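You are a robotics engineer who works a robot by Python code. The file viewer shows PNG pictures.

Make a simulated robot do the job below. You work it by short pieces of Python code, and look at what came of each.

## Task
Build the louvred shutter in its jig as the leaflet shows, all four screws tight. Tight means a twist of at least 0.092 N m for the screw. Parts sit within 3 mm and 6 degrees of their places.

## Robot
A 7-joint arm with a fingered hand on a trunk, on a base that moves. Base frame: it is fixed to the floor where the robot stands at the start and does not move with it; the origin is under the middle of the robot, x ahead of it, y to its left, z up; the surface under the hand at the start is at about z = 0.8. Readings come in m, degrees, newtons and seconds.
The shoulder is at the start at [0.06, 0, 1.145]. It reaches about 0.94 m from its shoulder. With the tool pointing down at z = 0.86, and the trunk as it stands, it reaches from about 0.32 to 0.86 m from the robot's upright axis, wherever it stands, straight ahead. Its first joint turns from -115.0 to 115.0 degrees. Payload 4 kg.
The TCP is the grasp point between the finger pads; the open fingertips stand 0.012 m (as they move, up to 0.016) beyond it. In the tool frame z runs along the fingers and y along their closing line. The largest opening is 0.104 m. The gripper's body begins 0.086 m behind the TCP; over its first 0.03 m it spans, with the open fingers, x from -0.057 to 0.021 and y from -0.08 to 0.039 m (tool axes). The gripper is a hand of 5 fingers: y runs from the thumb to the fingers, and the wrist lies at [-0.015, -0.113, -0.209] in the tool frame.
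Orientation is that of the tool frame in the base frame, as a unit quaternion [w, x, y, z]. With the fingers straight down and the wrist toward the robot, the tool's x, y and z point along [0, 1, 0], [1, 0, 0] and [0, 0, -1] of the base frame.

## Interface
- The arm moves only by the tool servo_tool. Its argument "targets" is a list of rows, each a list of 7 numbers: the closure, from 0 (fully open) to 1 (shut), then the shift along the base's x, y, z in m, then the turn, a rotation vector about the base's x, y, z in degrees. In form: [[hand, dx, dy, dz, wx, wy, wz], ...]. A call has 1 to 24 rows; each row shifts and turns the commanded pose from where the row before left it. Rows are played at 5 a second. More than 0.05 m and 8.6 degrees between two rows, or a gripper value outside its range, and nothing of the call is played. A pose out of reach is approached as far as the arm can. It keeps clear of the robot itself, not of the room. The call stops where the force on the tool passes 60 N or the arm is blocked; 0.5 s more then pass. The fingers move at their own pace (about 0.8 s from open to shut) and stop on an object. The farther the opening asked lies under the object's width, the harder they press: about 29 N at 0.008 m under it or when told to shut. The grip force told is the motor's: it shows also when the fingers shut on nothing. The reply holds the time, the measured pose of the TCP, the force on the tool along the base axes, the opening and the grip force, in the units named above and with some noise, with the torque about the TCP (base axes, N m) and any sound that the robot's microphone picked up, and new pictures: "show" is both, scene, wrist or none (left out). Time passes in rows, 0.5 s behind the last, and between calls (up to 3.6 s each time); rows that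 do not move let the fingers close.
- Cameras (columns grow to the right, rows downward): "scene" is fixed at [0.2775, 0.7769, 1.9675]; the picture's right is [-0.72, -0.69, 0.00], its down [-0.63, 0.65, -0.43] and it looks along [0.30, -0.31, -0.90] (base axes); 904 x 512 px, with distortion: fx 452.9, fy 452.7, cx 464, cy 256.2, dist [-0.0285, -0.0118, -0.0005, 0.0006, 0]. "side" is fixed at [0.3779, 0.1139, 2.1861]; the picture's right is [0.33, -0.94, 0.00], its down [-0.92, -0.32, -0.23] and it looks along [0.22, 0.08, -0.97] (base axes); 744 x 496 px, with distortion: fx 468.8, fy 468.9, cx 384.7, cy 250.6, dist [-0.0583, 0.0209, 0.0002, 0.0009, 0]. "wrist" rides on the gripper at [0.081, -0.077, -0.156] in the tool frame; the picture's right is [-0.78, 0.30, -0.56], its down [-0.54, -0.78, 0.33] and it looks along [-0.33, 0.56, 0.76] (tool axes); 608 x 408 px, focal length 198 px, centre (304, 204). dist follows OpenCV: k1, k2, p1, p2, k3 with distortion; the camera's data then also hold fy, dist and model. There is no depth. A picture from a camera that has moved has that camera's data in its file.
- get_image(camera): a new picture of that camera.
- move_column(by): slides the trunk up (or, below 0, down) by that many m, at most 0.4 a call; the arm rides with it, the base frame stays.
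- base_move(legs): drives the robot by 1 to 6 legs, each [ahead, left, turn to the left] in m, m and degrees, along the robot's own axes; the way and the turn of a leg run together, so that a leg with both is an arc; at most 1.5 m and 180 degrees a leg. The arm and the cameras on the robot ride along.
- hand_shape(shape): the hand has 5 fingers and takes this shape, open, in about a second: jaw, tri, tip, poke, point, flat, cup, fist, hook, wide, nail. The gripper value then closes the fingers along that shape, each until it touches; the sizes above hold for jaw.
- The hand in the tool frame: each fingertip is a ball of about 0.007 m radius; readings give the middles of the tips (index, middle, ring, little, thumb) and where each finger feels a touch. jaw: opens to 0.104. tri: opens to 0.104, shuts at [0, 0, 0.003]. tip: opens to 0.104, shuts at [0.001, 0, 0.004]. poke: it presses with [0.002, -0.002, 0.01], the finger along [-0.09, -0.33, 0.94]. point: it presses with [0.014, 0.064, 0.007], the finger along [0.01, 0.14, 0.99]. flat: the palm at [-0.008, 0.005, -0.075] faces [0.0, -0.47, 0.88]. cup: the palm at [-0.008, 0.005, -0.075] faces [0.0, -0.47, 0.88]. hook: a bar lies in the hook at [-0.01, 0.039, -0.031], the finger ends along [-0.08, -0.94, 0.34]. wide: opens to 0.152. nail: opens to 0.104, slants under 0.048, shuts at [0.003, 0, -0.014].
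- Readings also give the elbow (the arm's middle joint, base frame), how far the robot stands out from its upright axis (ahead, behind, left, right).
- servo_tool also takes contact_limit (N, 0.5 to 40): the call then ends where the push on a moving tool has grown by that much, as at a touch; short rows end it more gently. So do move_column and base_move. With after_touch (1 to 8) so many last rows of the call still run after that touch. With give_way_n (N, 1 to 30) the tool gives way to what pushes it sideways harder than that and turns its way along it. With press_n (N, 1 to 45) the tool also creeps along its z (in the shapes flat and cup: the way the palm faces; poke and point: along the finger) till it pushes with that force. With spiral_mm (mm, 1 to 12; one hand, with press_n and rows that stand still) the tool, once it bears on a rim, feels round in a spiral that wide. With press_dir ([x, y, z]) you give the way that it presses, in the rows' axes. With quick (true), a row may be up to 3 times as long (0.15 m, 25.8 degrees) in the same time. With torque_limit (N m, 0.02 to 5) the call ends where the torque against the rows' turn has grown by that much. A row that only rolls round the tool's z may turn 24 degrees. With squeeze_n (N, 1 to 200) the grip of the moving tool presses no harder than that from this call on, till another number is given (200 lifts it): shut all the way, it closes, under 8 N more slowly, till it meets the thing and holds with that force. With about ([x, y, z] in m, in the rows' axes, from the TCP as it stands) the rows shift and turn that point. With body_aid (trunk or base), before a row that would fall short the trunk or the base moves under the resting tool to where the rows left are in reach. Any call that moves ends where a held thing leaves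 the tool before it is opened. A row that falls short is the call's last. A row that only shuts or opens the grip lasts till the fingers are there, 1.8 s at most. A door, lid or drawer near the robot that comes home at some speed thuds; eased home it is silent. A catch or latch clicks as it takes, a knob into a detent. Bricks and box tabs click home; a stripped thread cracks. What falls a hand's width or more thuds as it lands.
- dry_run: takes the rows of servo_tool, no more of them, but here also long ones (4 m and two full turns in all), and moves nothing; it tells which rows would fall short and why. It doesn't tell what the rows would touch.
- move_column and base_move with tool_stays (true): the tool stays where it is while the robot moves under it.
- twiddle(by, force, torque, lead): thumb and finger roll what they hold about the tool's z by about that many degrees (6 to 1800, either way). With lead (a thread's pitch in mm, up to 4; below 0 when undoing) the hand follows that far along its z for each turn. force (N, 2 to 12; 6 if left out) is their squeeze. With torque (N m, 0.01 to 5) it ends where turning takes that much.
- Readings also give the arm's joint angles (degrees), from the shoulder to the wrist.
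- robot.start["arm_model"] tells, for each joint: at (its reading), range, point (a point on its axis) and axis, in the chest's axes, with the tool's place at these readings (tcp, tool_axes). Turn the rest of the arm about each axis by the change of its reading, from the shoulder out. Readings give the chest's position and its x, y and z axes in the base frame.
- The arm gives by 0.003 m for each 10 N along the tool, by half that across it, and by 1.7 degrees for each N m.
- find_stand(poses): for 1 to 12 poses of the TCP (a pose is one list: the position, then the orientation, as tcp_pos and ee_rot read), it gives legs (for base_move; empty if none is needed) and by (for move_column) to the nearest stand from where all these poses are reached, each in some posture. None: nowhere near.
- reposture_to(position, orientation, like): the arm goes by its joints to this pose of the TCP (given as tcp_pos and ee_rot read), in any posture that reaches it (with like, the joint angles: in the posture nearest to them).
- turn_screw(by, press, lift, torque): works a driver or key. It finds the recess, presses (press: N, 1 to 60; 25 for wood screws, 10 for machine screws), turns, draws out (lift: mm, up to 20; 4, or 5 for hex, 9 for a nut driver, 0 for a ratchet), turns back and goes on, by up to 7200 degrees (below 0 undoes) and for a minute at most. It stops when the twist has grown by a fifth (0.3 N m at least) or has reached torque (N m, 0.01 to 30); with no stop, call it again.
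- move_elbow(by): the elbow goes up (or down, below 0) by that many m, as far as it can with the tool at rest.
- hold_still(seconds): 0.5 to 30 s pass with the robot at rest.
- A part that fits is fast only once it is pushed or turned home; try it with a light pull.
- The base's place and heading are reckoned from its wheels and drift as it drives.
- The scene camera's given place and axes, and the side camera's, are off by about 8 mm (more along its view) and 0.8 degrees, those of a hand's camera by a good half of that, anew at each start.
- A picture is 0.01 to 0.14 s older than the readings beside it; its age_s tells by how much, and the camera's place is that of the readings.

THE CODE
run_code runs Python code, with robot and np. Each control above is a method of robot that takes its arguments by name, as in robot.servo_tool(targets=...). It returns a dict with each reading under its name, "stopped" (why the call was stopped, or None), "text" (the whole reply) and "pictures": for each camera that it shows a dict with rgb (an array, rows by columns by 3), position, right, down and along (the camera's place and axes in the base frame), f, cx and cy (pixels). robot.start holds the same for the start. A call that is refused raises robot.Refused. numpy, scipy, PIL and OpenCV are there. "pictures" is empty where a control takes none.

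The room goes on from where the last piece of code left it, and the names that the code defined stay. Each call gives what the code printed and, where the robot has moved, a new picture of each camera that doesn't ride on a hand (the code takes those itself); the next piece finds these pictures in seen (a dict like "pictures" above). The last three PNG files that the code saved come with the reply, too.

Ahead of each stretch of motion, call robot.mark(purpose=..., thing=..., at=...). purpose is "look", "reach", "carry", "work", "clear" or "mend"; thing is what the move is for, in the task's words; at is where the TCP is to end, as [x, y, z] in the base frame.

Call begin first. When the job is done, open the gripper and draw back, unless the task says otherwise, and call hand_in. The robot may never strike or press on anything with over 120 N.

Request:
begin()

```text
The code runs in /workdir/runs/start0.
time: 0.0
tcp_pos: [0.3786, 0.2965, 1.0475]
ee_rot: [-0.001, 0.707, 0.707, -0.001]
ft_force: [0.5, -0.4, 0.2]
torque: [0.0, 0.0, -0.03]
opening: 0.1035
grasp_force: 0.1
shape: jaw
fingertips: [[0.0061, 0.0588, 0.0031], [-0.0108, 0.0597, 0.0044], [-0.028, 0.0592, -0.0003], [-0.043, 0.0576, -0.0189], [0.0006, -0.0591, 0.0018]]
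joint angles: [-23.7, 15.8, 34.1, 117.3, -62.1, 44.5, 99.8]
elbow: [0.1482, 0.0374, 1.4795]
trunk travel left (down, up): [-0.725, 0.265]
robot x, y, heading: [0.0003, 0.0019, -0.2]
stands out: [0.454, 0.276, 0.334, 0.276]
chest position: [0.0024, 0.0019, 1.1445]
chest axes: [[1.0, 0.0, -0.0008], [0.0, 1.0, -0.0014], [0.0008, 0.0014, 1.0]]
at 0 s; pictures: scene, side
```

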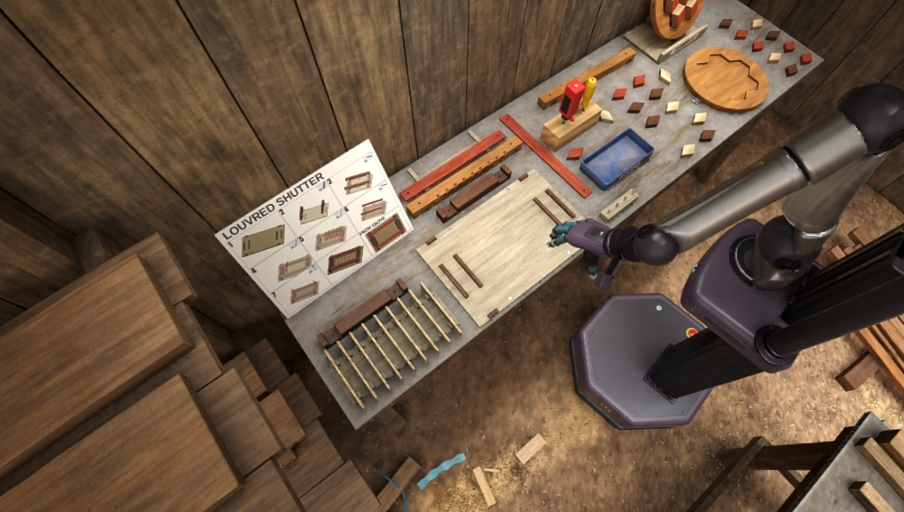

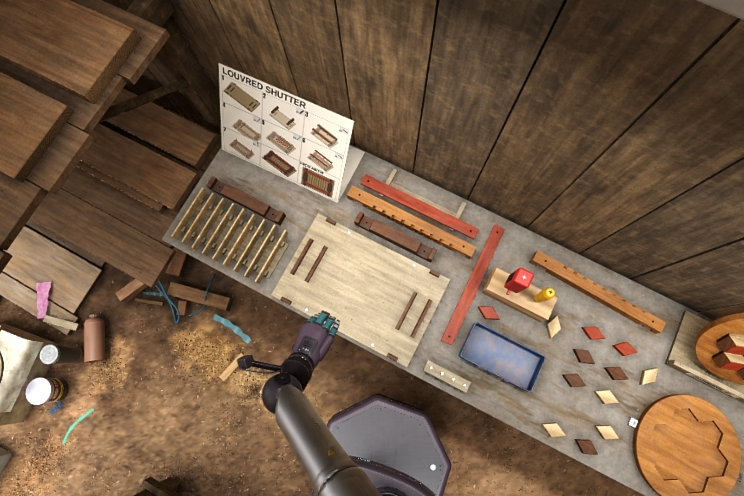

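```python
import cv2, json
from PIL import Image
print(robot.start.keys())
for k,v in robot.start.items():
    if k not in ('pictures',): print(k, v if k!='text' else '')
P=robot.start['pictures']
for k,v in P.items():
    print(k,{a:b for a,b in v.items() if a!='rgb'})
def crop(img,x0,y0,x1,y1,s,name):
    c=img[y0:y1,x0:x1]
    c=cv2.resize(c,None,fx=s,fy=s,interpolation=cv2.INTER_CUBIC)
    Image.fromarray(c).save(name)
crop(P['scene']['rgb'],205,130,425,325,6,'a.png')
crop(P['side']['rgb'],210,55,365,210,8,'b.png')
r=robot.get_image(camera='wrist')
print(r['text'])
w=r['pictures']['wrist']
print({a:b for a,b in w.items() if a!='rgb'})
crop(w['rgb'],0,0,608,408,2,'c.png')
```

```text
dict_keys(['stopped', 'text', 'time', 'tcp_pos', 'ee_rot', 'ft_force', 'torque', 'opening', 'grasp_force', 'shape', 'fingertips', 'joint angles', 'elbow', 'trunk travel left (down, up)', 'robot x, y, heading', 'stands out', 'chest position', 'chest axes', 'pictures', 'arm_model'])
stopped None
text 
time 0.0
tcp_pos [0.3786, 0.2965, 1.0475]
ee_rot [-0.001, 0.707, 0.707, -0.001]
ft_force [0.5, -0.4, 0.2]
torque [0.0, 0.0, -0.03]
opening 0.1035
grasp_force 0.1
shape jaw
fingertips [[0.0061, 0.0588, 0.0031], [-0.0108, 0.0597, 0.0044], [-0.028, 0.0592, -0.0003], [-0.043, 0.0576, -0.0189], [0.0006, -0.0591, 0.0018]]
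joint angles [-23.7, 15.8, 34.1, 117.3, -62.1, 44.5, 99.8]
elbow [0.1482, 0.0374, 1.4795]
trunk travel left (down, up) [-0.725, 0.265]
robot x, y, heading [0.0003, 0.0019, -0.2]
stands out [0.454, 0.276, 0.334, 0.276]
chest position [0.0024, 0.0019, 1.1445]
chest axes [[1.0, 0.0, -0.0008], [0.0, 1.0, -0.0014], [0.0008, 0.0014, 1.0]]
arm_model {'at': [-23.75, 15.79, 34.07, 117.29, -62.09, 44.48, 99.83], 'range': [[-112.0, 112.0], [-18.0, 155.0], [-147.0, 147.0], [2.0, 152.0], [-164.0, 164.0], [-115.0, 115.0], [-172.0, 172.0]], 'point': [[0.0592, -0.0014, -0.0998], [0.0591, -0.0016, 0.0002], [0.0852, 0.0098, 0.1012], [0.146, 0.0363, 0.3371], [0.1835, 0.1138, 0.2654], [0.263, 0.2784, 0.113], [0.3052, 0.2785, 0.0571]], 'axis': [[0.0008, 0.0014, -1.0], [-0.4027, 0.9153, 0.001], [0.2484, 0.1083, 0.9626], [-0.8271, 0.541, 0.1525], [0.3343, 0.6916, -0.6403], [-0.7865, -0.1697, -0.5939], [0.6024, 0.0016, -0.7982]], 'slides': [False, False, False, False, False, False, False], 'tcp': [0.3767, 0.2938, -0.0961], 'tool_axes': [[0.0, 1.0, 0.0019], [1.0, 0.0, 0.0007], [0.0007, 0.0019, -1.0]]}
scene {'position': array([0.2775, 0.7769, 1.9675]), 'right': array([-0.7211, -0.6929,  0.    ]), 'down': array([-0.6266,  0.6521, -0.4268]), 'along': array([ 0.2957, -0.3078, -0.9043]), 'f': 452.9, 'cx': 464.0, 'cy': 256.2, 'fy': 452.7, 'dist': array([-0.0285, -0.0118, -0.0005,  0.0006,  0.    ]), 'model': 'radial', 'age_s': 0.121}
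wrist {'position': array([0.3006, 0.3773, 1.2027]), 'right': array([ 0.2971, -0.776 ,  0.5563]), 'down': array([-0.7776, -0.5348, -0.3307]), 'along': array([ 0.5542, -0.3343, -0.7624]), 'f': 198.3, 'cx': 304.0, 'cy': 204.0, 'age_s': 0.12}
side {'position': array([0.3779, 0.1139, 2.1861]), 'right': array([ 0.3314, -0.9435,  0.    ]), 'down': array([-0.9184, -0.3225, -0.2291]), 'along': array([ 0.2161,  0.0759, -0.9734]), 'f': 468.8, 'cx': 384.7, 'cy': 250.6, 'fy': 468.9, 'dist': array([-0.0583,  0.0209,  0.0002,  0.0009,  0.    ]), 'model': 'radial', 'age_s': 0.108}
taken
{'position': array([0.3006, 0.3773, 1.2027]), 'right': array([ 0.2971, -0.776 ,  0.5563]), 'down': array([-0.7776, -0.5348, -0.3307]), 'along': array([ 0.5542, -0.3343, -0.7624]), 'f': 198.3, 'cx': 304.0, 'cy': 204.0, 'age_s': 0.12}
at 0 s; pictures: a.png, b.png, c.png
```

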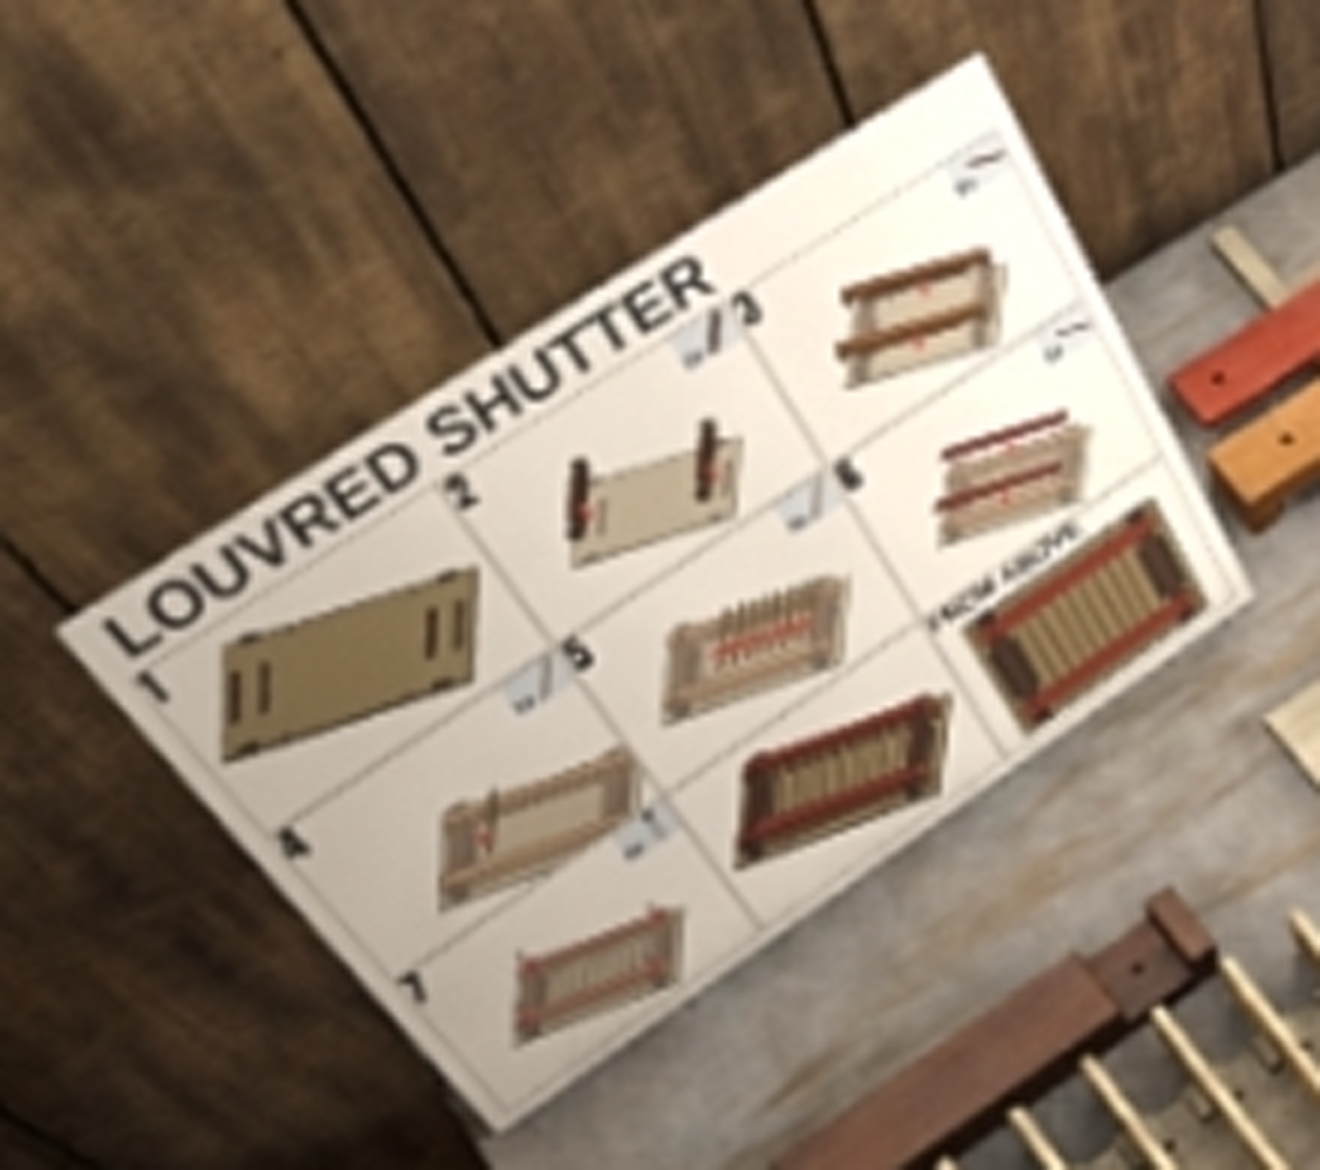

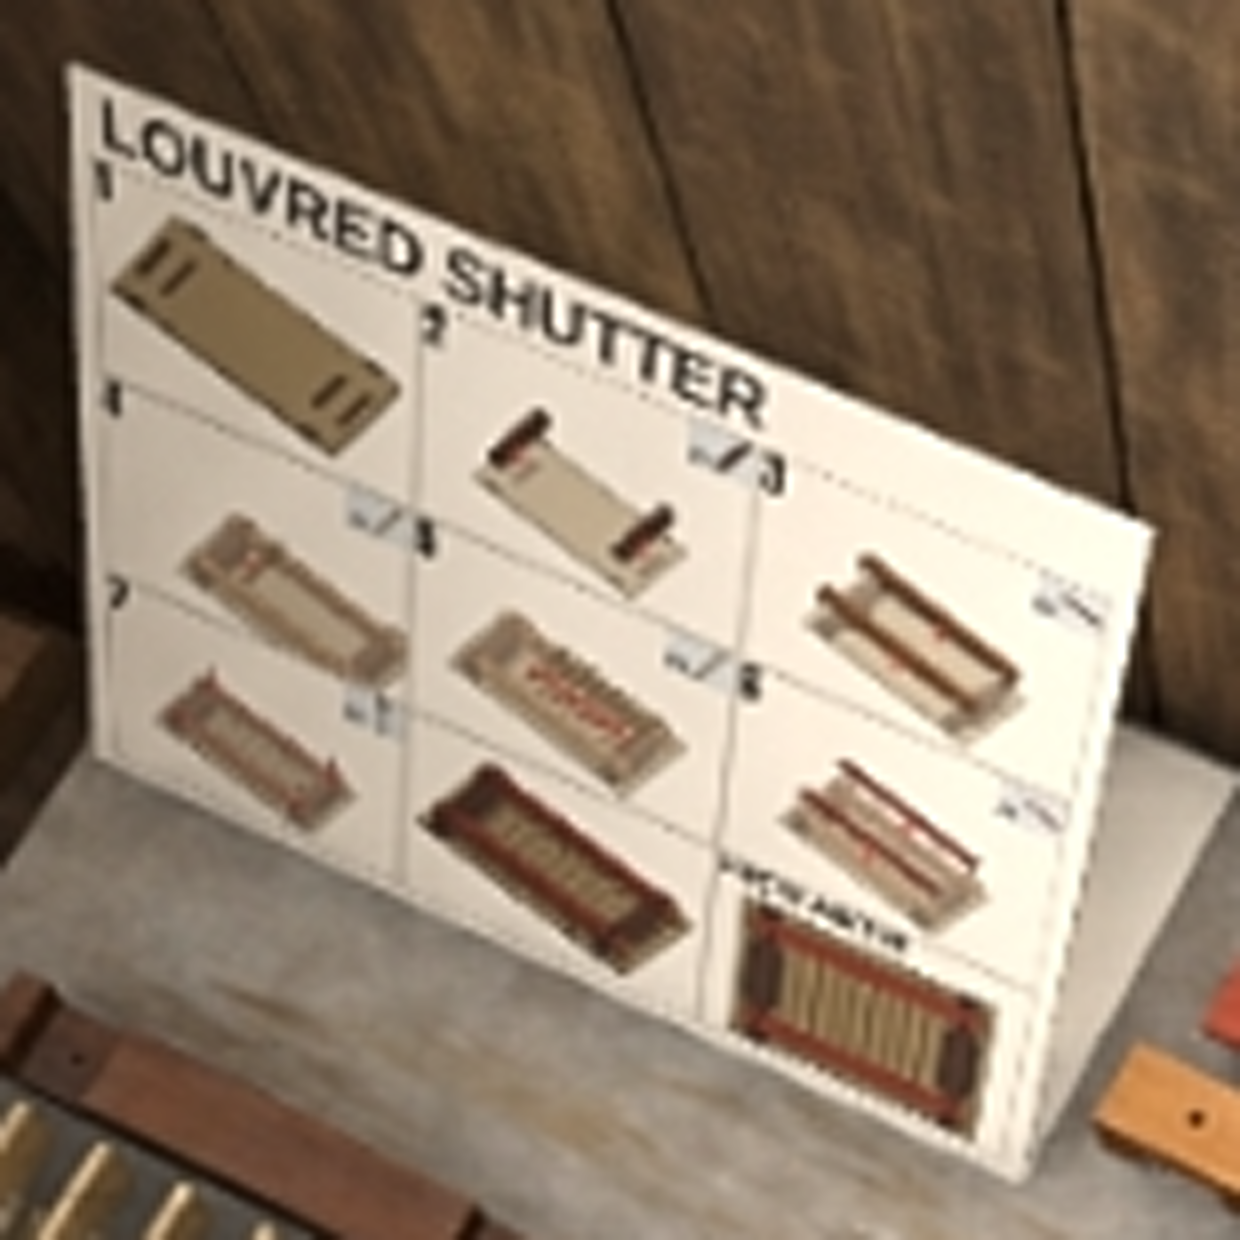

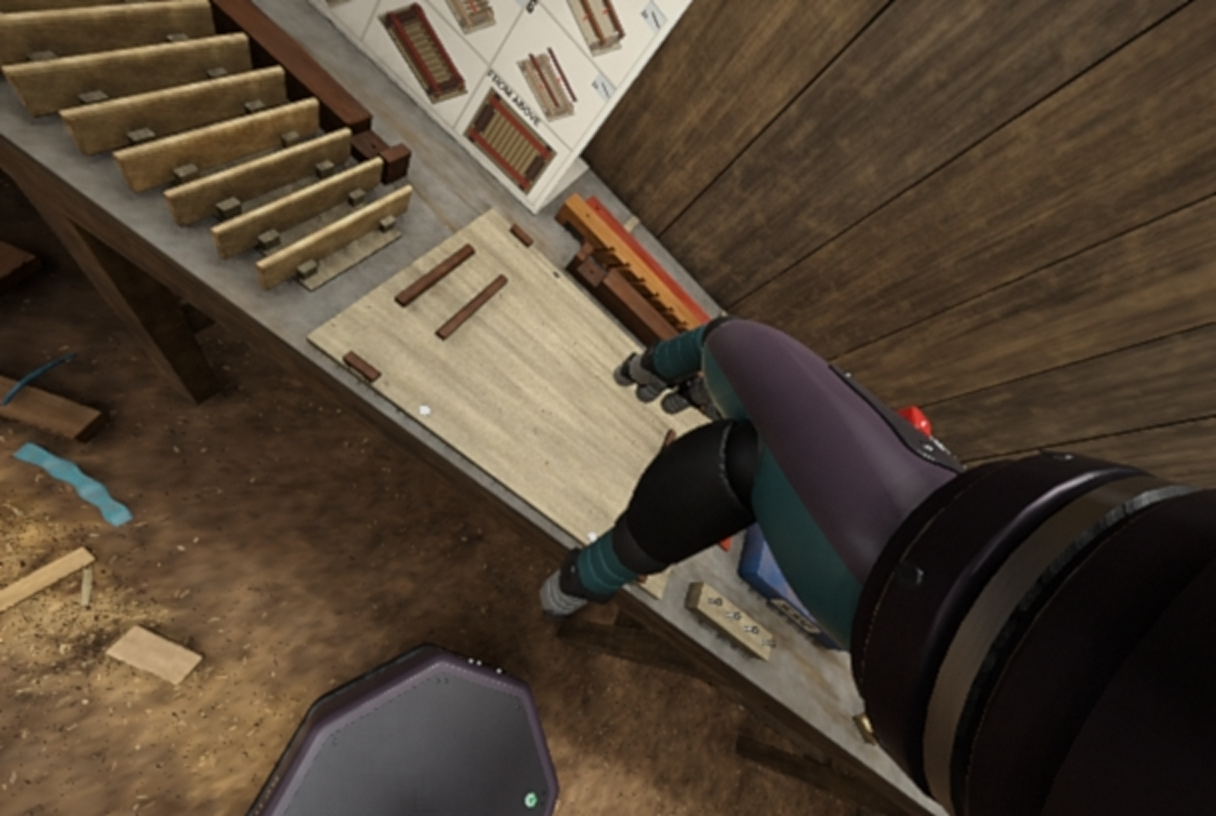

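```python
def avg(cam,n=8):
    ims=[];p=None
    for i in range(n):
        p=robot.get_image(camera=cam)['pictures'][cam]
        ims.append(p['rgb'].astype(np.float32))
    p=dict(p); p['f32']=np.mean(ims,0); p['rgb']=np.clip(p['f32']+.5,0,255).astype(np.uint8)
    return p
S0=avg('scene'); D0=avg('side'); W0=avg('wrist')
print(robot.get_image(camera='wrist')['text'])
def crop(img,x0,y0,x1,y1,s,name):
    c=img[y0:y1,x0:x1]
    c=cv2.resize(c,None,fx=s,fy=s,interpolation=cv2.INTER_LANCZOS4)
    Image.fromarray(c).save(name)
crop(S0['rgb'],390,40,680,250,5,'a.png')
crop(D0['rgb'],330,160,680,410,4,'b.png')
crop(S0['rgb'],300,220,540,430,6,'c.png')
```

```text
taken
at 0 s; pictures: a.png, b.png, c.png
```

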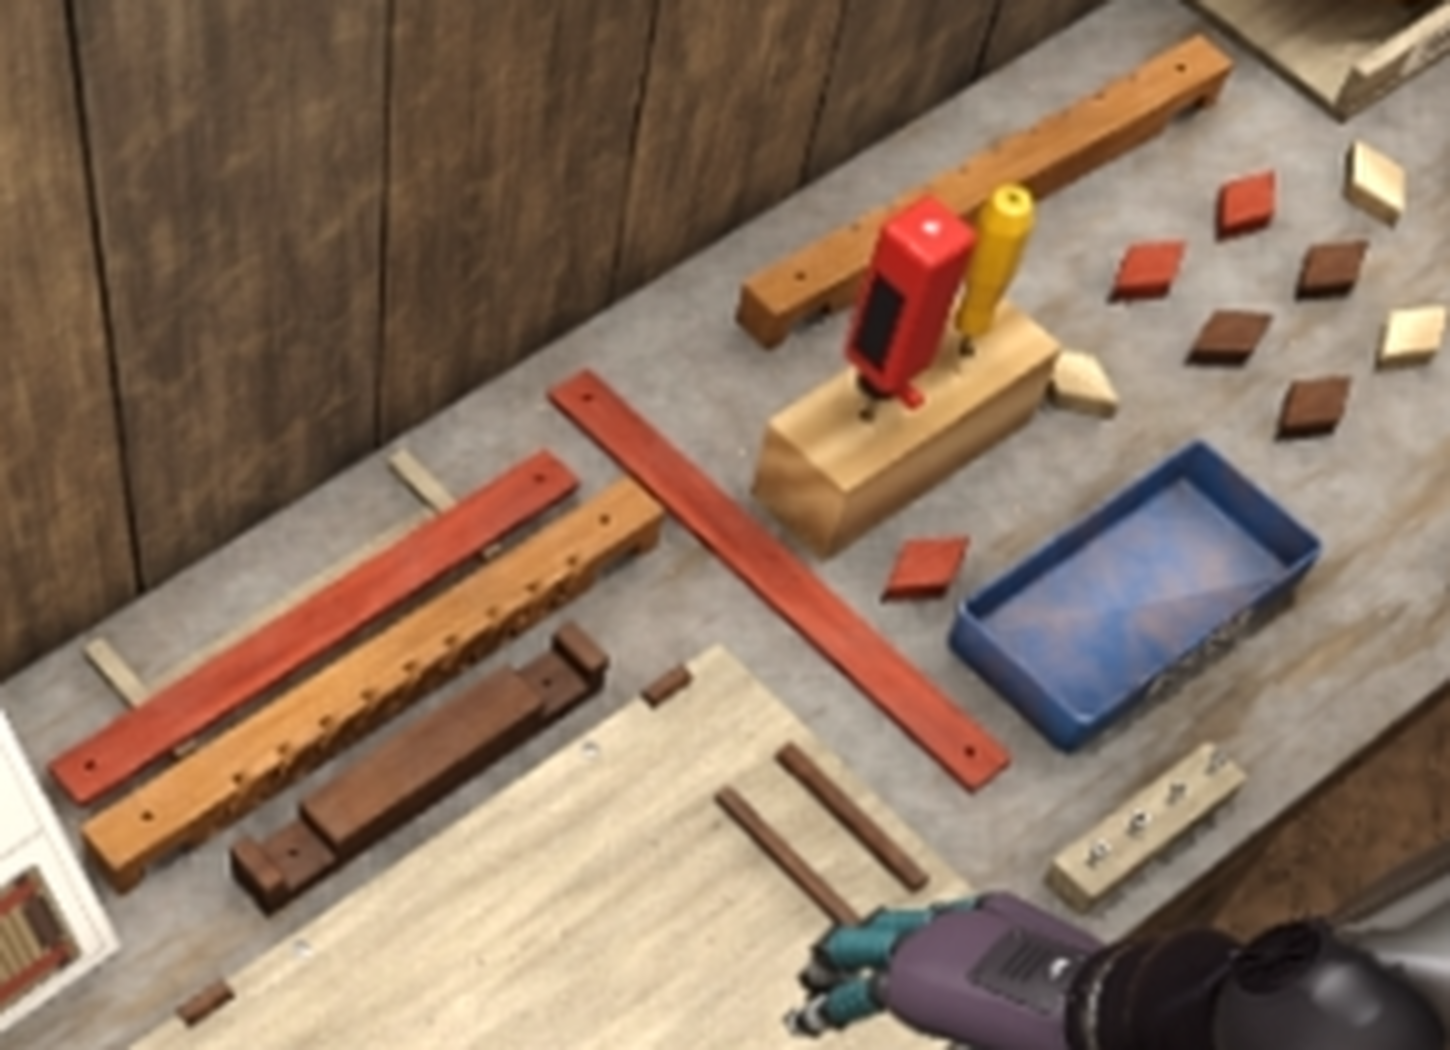

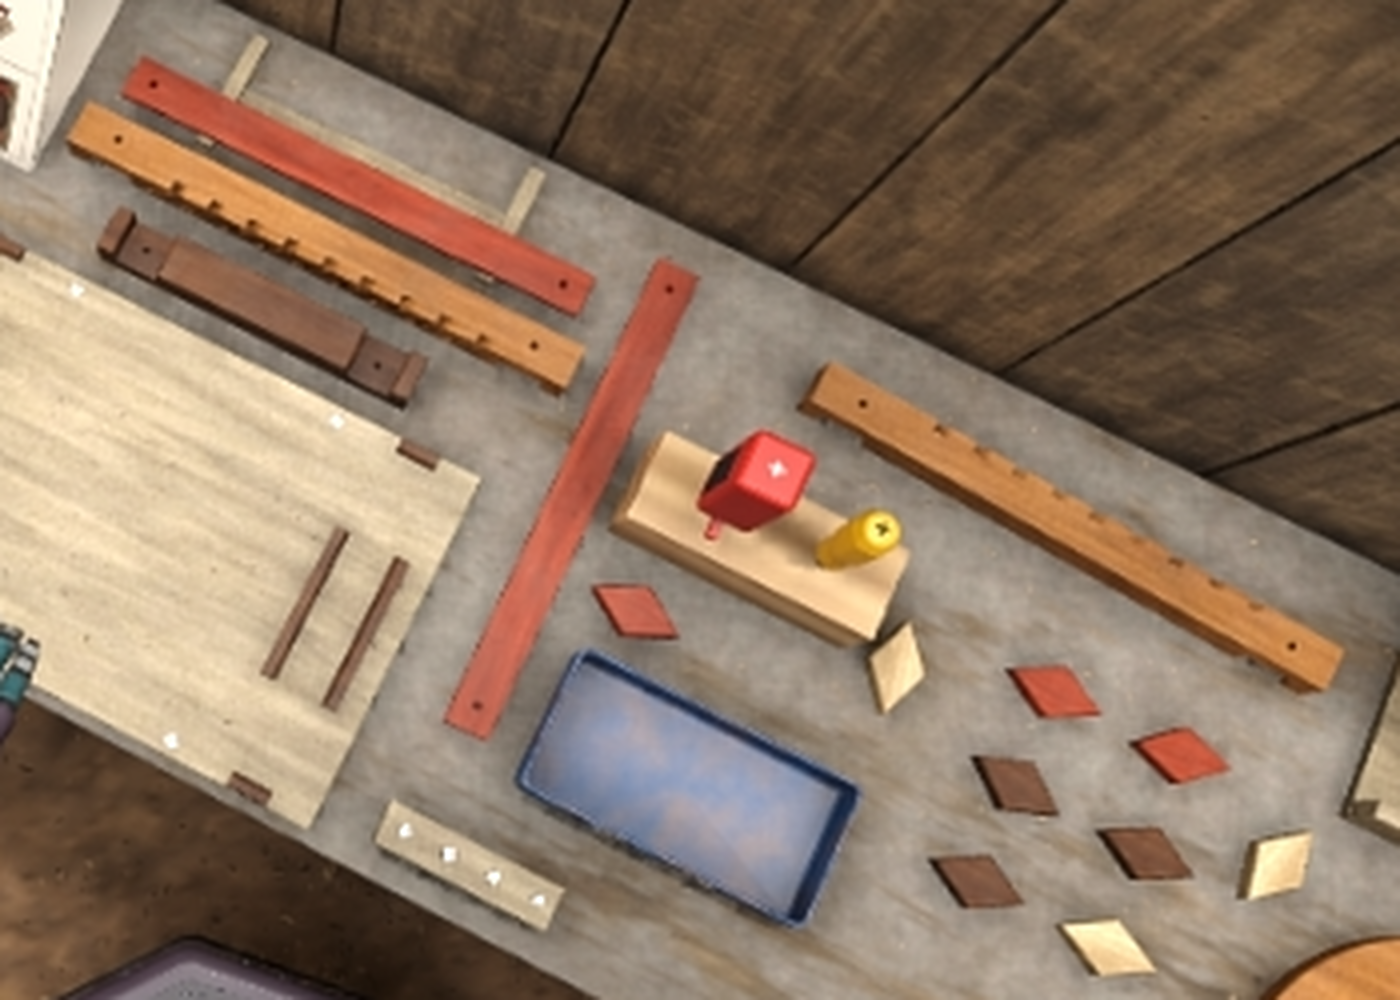

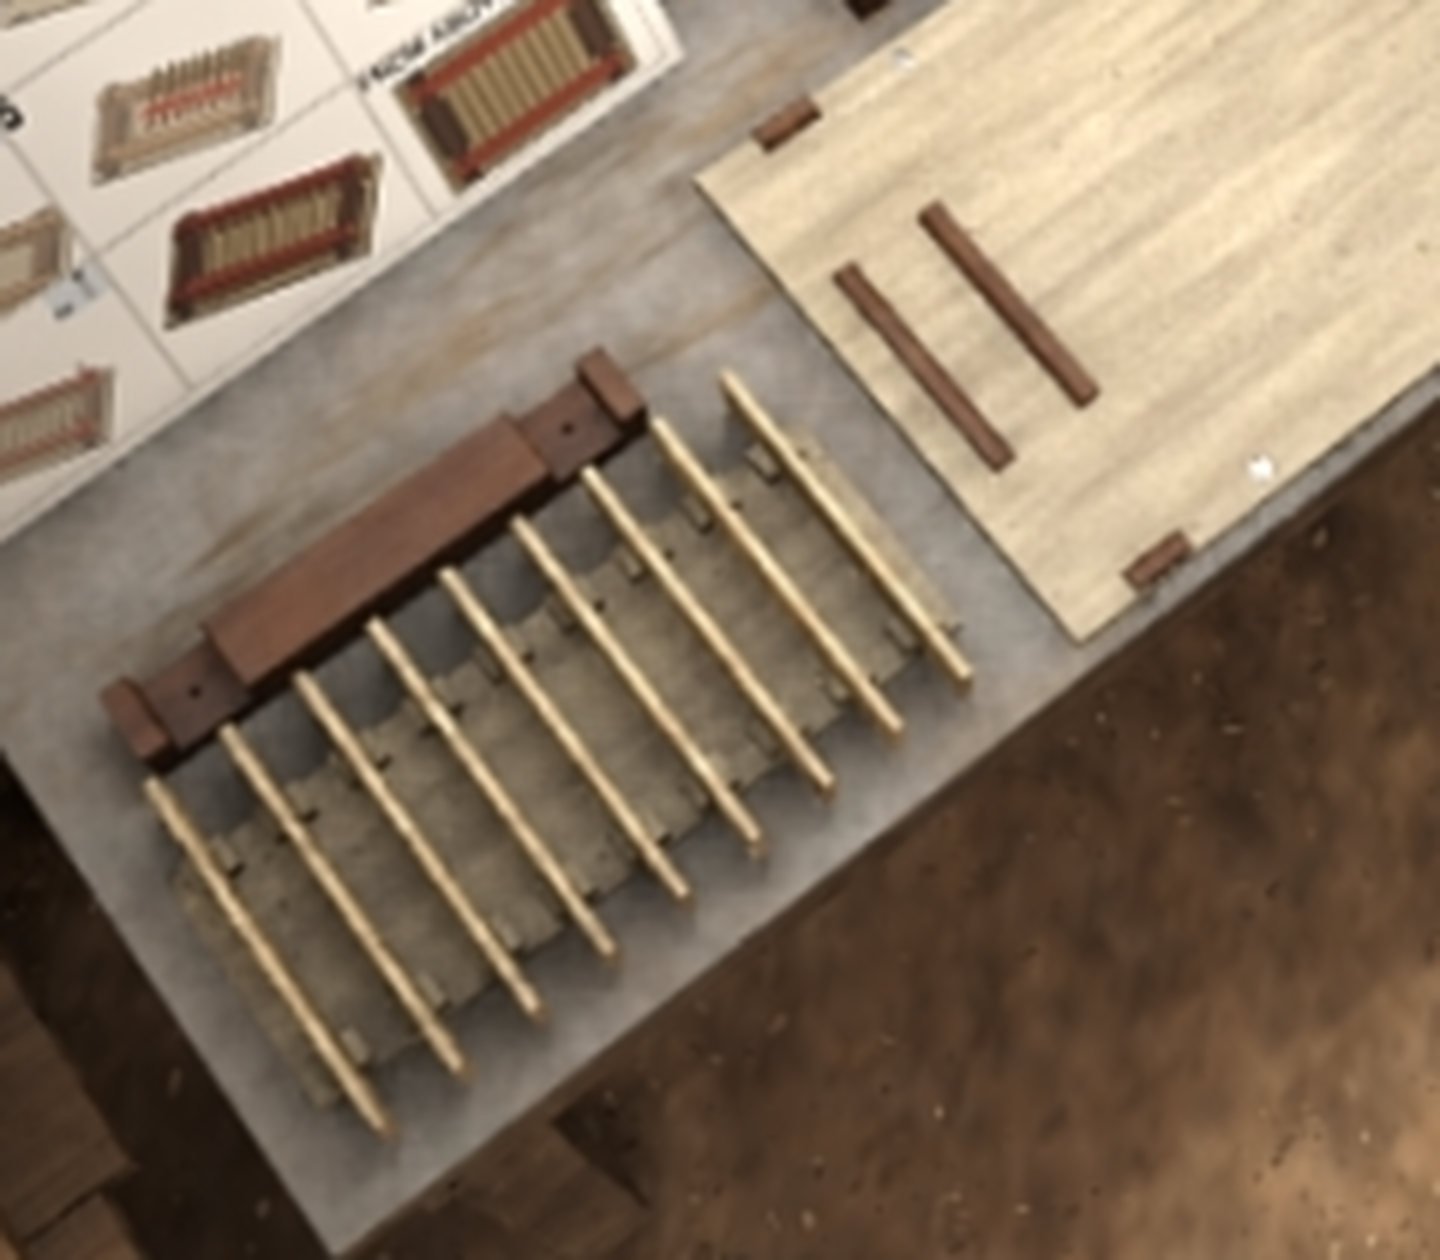

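```python
from scipy.spatial.transform import Rotation as Rot
from scipy.optimize import least_squares
def camR(c): return np.array([c['right'],c['down'],c['along']],float)
def proj(c,X):
    X=np.asarray(X,float); q=(X-c['position'])@camR(c).T
    x=q[...,0]/q[...,2]; y=q[...,1]/q[...,2]
    if 'dist' in c:
        k1,k2,p1,p2,k3=c['dist']; r2=x*x+y*y
        d=1+k1*r2+k2*r2*r2+k3*r2**3
        x,y=x*d+2*p1*x*y+p2*(r2+2*x*x), y*d+p1*(r2+2*y*y)+2*p2*x*y
    return np.stack([c['f']*x+c['cx'],c.get('fy',c['f'])*y+c['cy']],-1)
def ray(c,uv):
    uv=np.asarray(uv,float)
    xd=(uv[...,0]-c['cx'])/c['f']; yd=(uv[...,1]-c['cy'])/c.get('fy',c['f'])
    x,y=xd.copy(),yd.copy()
    if 'dist' in c:
        k1,k2,p1,p2,k3=c['dist']
        for i in range(20):
            r2=x*x+y*y; d=1+k1*r2+k2*r2*r2+k3*r2**3
            x,y=(xd-2*p1*x*y-p2*(r2+2*x*x))/d,(yd-p1*(r2+2*y*y)-2*p2*x*y)/d
    d=np.stack([x,y,np.ones_like(x)],-1)@camR(c)
    return d/np.linalg.norm(d,axis=-1,keepdims=True)
def onz(c,uv,z):
    d=ray(c,uv); t=(z-c['position'][2])/d[...,2]
    return c['position']+d*t[...,None]
def tri(obs):
    A=np.zeros((3,3));b=np.zeros(3)
    for c,uv in obs:
        d=ray(c,uv);M=np.eye(3)-np.outer(d,d);A+=M;b+=M@c['position']
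    X=np.linalg.solve(A,b)
    return X,[np.round(proj(c,X)-uv,2) for c,uv in obs]
def ortho(c,x0,x1,y0,y1,z,res,name=None,grid=0.05):
    # up = +x, right = -y
    xs=np.arange(x1,x0,-res); ys=np.arange(y1,y0,-res)
    X,Y=np.meshgrid(xs,ys,indexing='ij')
    uv=proj(c,np.stack([X,Y,np.full_like(X,z)],-1)).astype(np.float32)
    im=cv2.remap(c['rgb'],uv[...,0],uv[...,1],cv2.INTER_LANCZOS4)
    im=np.ascontiguousarray(im)
    if grid:
        for gx in np.arange(np.ceil(x0/grid)*grid,x1,grid):
            r=int(round((x1-gx)/res)); cv2.line(im,(0,r),(12,r),(0,255,255),1); cv2.putText(im,'%.3f'%gx,(14,r+4),0,0.4,(0,255,255),1)
            for gy in np.arange(np.ceil(y0/grid)*grid,y1,grid):
                cc=int(round((y1-gy)/res)); cv2.drawMarker(im,(cc,r),(0,255,255),cv2.MARKER_CROSS,5,1)
        for gy in np.arange(np.ceil(y0/grid)*grid,y1,grid):
            cc=int(round((y1-gy)/res)); cv2.putText(im,'%.3f'%gy,(cc-18,12),0,0.4,(0,255,255),1)
    if name: Image.fromarray(im).save(name)
    return im
ortho(D0,0.2,1.1,-0.8,1.0,0.8,0.001,'a.png',0.1)
ortho(S0,0.2,1.1,-0.8,1.0,0.8,0.001,'b.png',0.1)
def rect(img,pts,W,H):
    M=cv2.getPerspectiveTransform(np.float32([[0,0],[W,0],[W,H],[0,H]]),np.float32(pts))
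    return cv2.warpPerspective(img,M,(W,H),flags=cv2.INTER_LANCZOS4|cv2.WARP_INVERSE_MAP)
L=rect(S0['rgb'],[[205+57/6,130+628/6],[205+982/6,130+52/6],[205+1253/6,130+595/6],[205+497/6,130+1135/6]],1500,1100)
Image.fromarray(L).save('c.png')
```

```text
at 0 s; pictures: a.png, b.png, c.png
```

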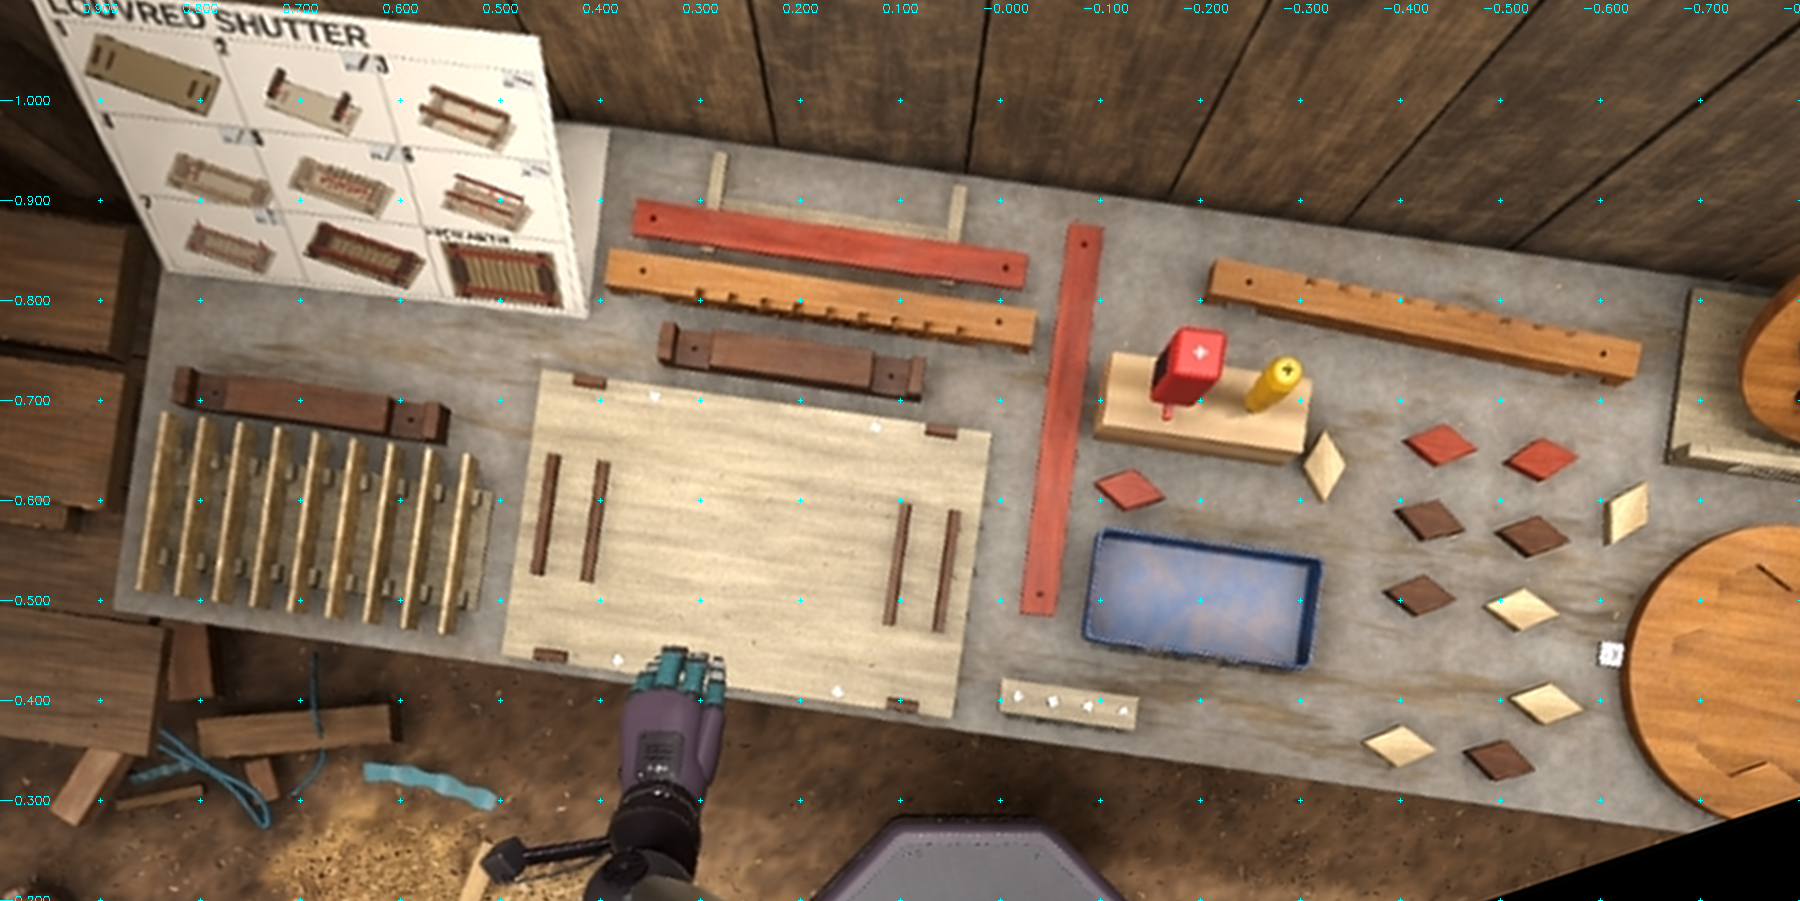

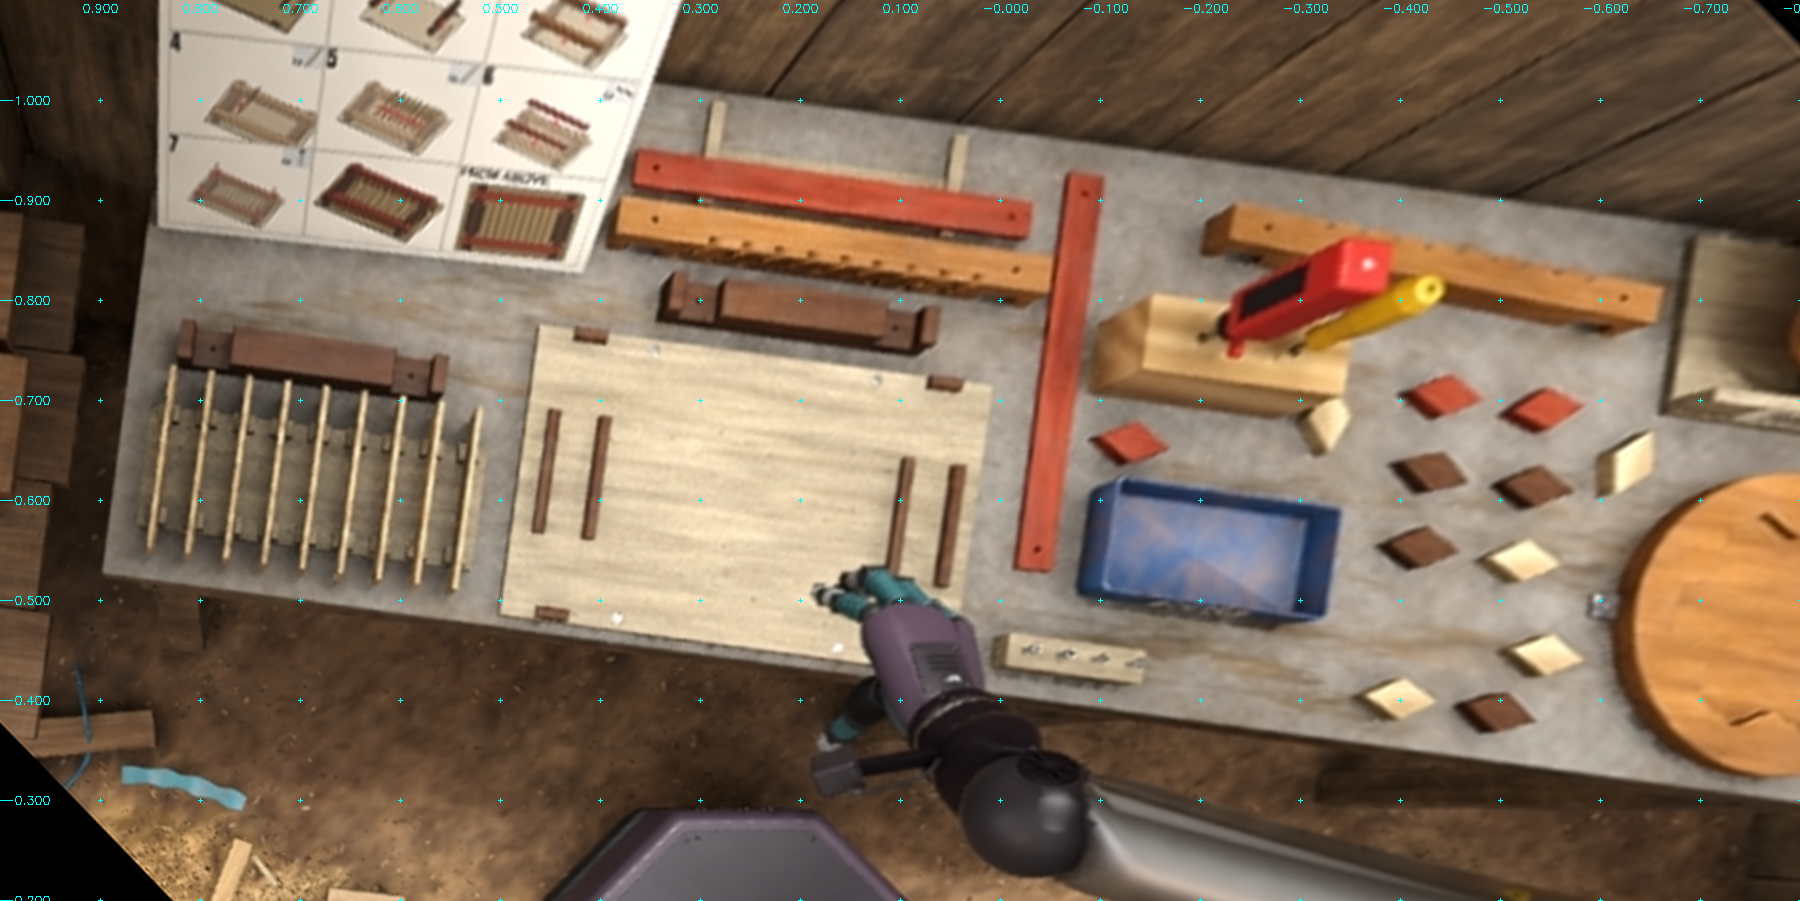

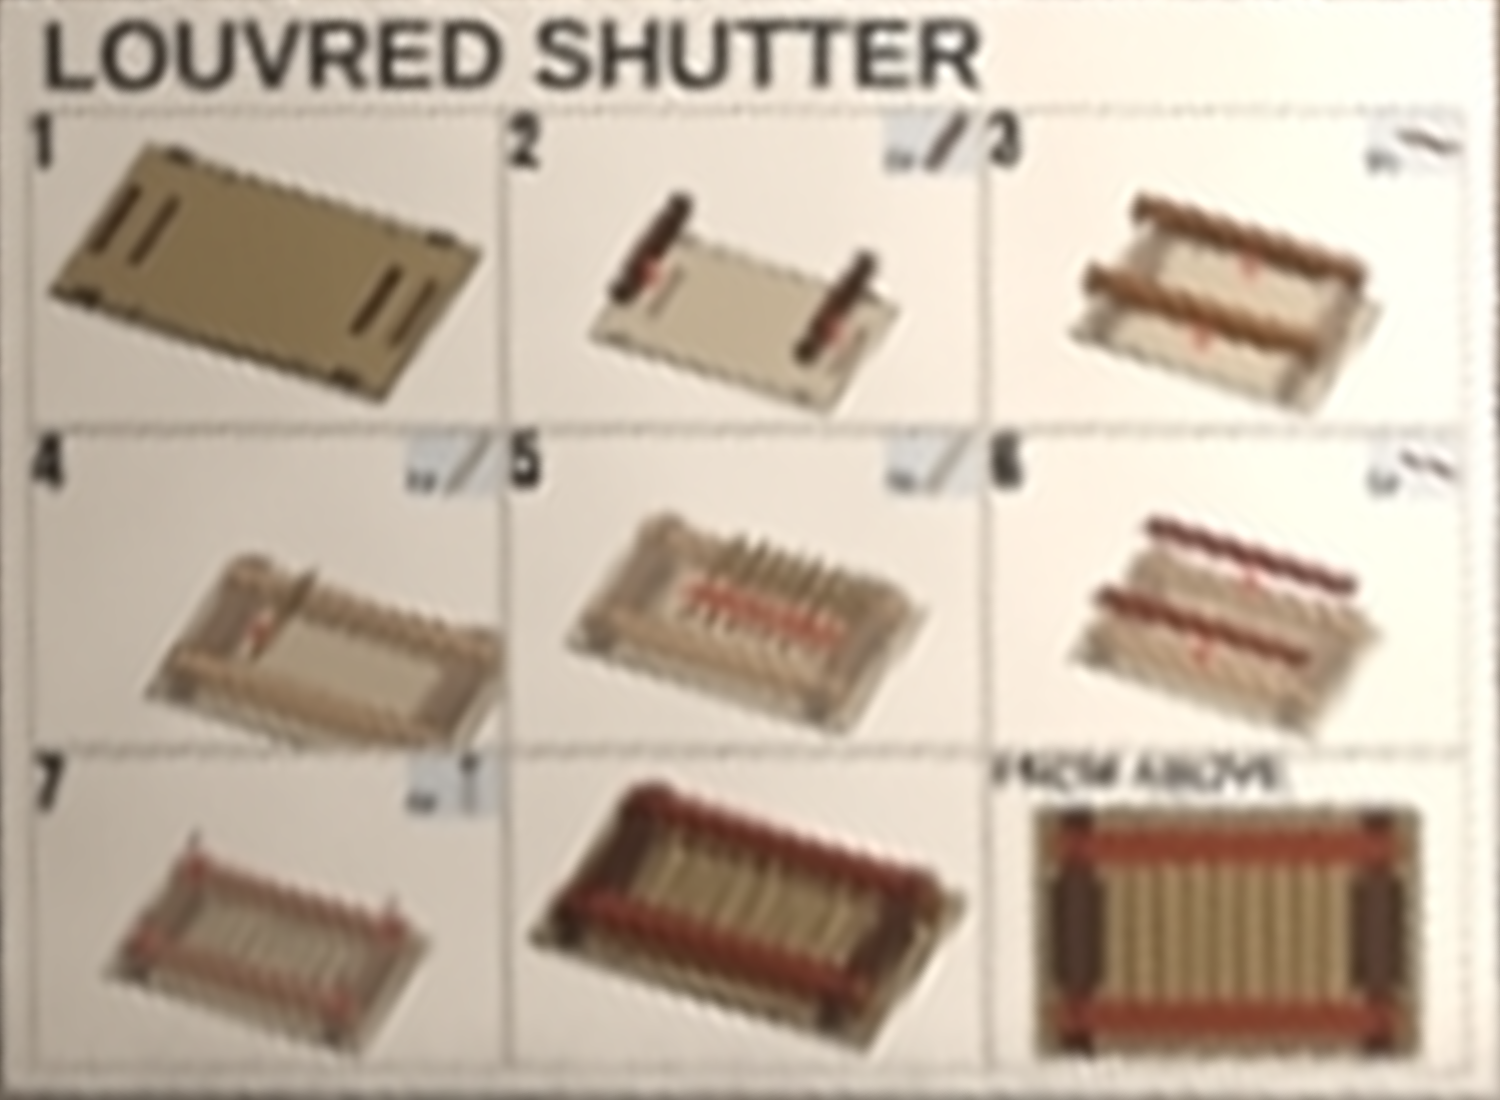

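```python
def zoom(c,x0,y0,x1,y1,s,name=None,pts=None,step=10,lines=None,gain=1.0,gamma=1.0):
    img=c['rgb'] if isinstance(c,dict) else c
    if gain!=1.0 or gamma!=1.0:
        img=np.clip(255*gain*(img/255.)**gamma,0,255).astype(np.uint8)
    M=np.float32([[1/s,0,x0],[0,1/s,y0]])
    im=cv2.warpAffine(img,M,(int((x1-x0)*s),int((y1-y0)*s)),flags=cv2.INTER_CUBIC|cv2.WARP_INVERSE_MAP)
    im=np.ascontiguousarray(im)
    for u in range(int(np.ceil(x0/step)*step),int(x1),step):
        cv2.line(im,(int((u-x0)*s),0),(int((u-x0)*s),6),(0,255,255),1); cv2.putText(im,str(u),(int((u-x0)*s)-10,18),0,0.35,(0,255,255),1)
    for v in range(int(np.ceil(y0/step)*step),int(y1),step):
        cv2.line(im,(0,int((v-y0)*s)),(6,int((v-y0)*s)),(0,255,255),1); cv2.putText(im,str(v),(8,int((v-y0)*s)+4),0,0.35,(0,255,255),1)
    if lines is not None:
        for l in lines:
            q=np.round((np.asarray(l)-[x0,y0])*s*16).astype(np.int32)
            cv2.polylines(im,[q],False,(0,255,0),1,cv2.LINE_AA,4)
    if pts is not None:
        for p in np.reshape(pts,(-1,2)):
            cv2.drawMarker(im,(int(round((p[0]-x0)*s)),int(round((p[1]-y0)*s))),(255,0,255),cv2.MARKER_CROSS,9,1)
    if name: Image.fromarray(im).save(name)
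    return im
def Rq(q): return Rot.from_quat([q[1],q[2],q[3],q[0]]).as_matrix()
def qR(R):
    q=Rot.from_matrix(R).as_quat(); return [q[3],q[0],q[1],q[2]]
st=robot.start
R0=Rq(st['ee_rot']); p0=np.array(st['tcp_pos'])
tips=np.array(st['fingertips'])@R0.T+p0
camp=W0['position']
pp=np.vstack([tips,camp])
a=zoom(S0,530,200,650,300,7,pts=proj(S0,pp),gamma=0.7)
b=zoom(D0,230,295,350,395,7,pts=proj(D0,pp),gamma=0.7)
Image.fromarray(np.hstack([a,b])).save('a.png')
zoom(W0,130,80,400,340,5,'b.png',pts=proj(W0,tips),gamma=0.8)
zoom(W0,0,0,240,170,6,'c.png',gamma=0.8)
print(proj(S0,pp),proj(D0,pp),proj(W0,tips))
```

```text
[[557.89440941 249.40380876]
 [562.11944757 244.62884123]
 [567.37929531 239.00018041]
 [573.72661018 231.38723475]
 [601.42301504 280.79459532]
 [607.10479951 284.40420954]] [[319.67945706 310.63463086]
 [326.34904159 312.65940445]
 [332.66796483 315.02651817]
 [337.48084273 317.0039775 ]
 [304.04358498 358.01416631]
 [251.9819993  352.99436986]] [[313.35406298 191.45902329]
 [324.03415051 199.45515169]
 [337.4699543  206.39015333]
 [358.3443515  209.26086304]
 [279.47716021 305.2192793 ]]
at 0 s; pictures: a.png, b.png, c.png
```

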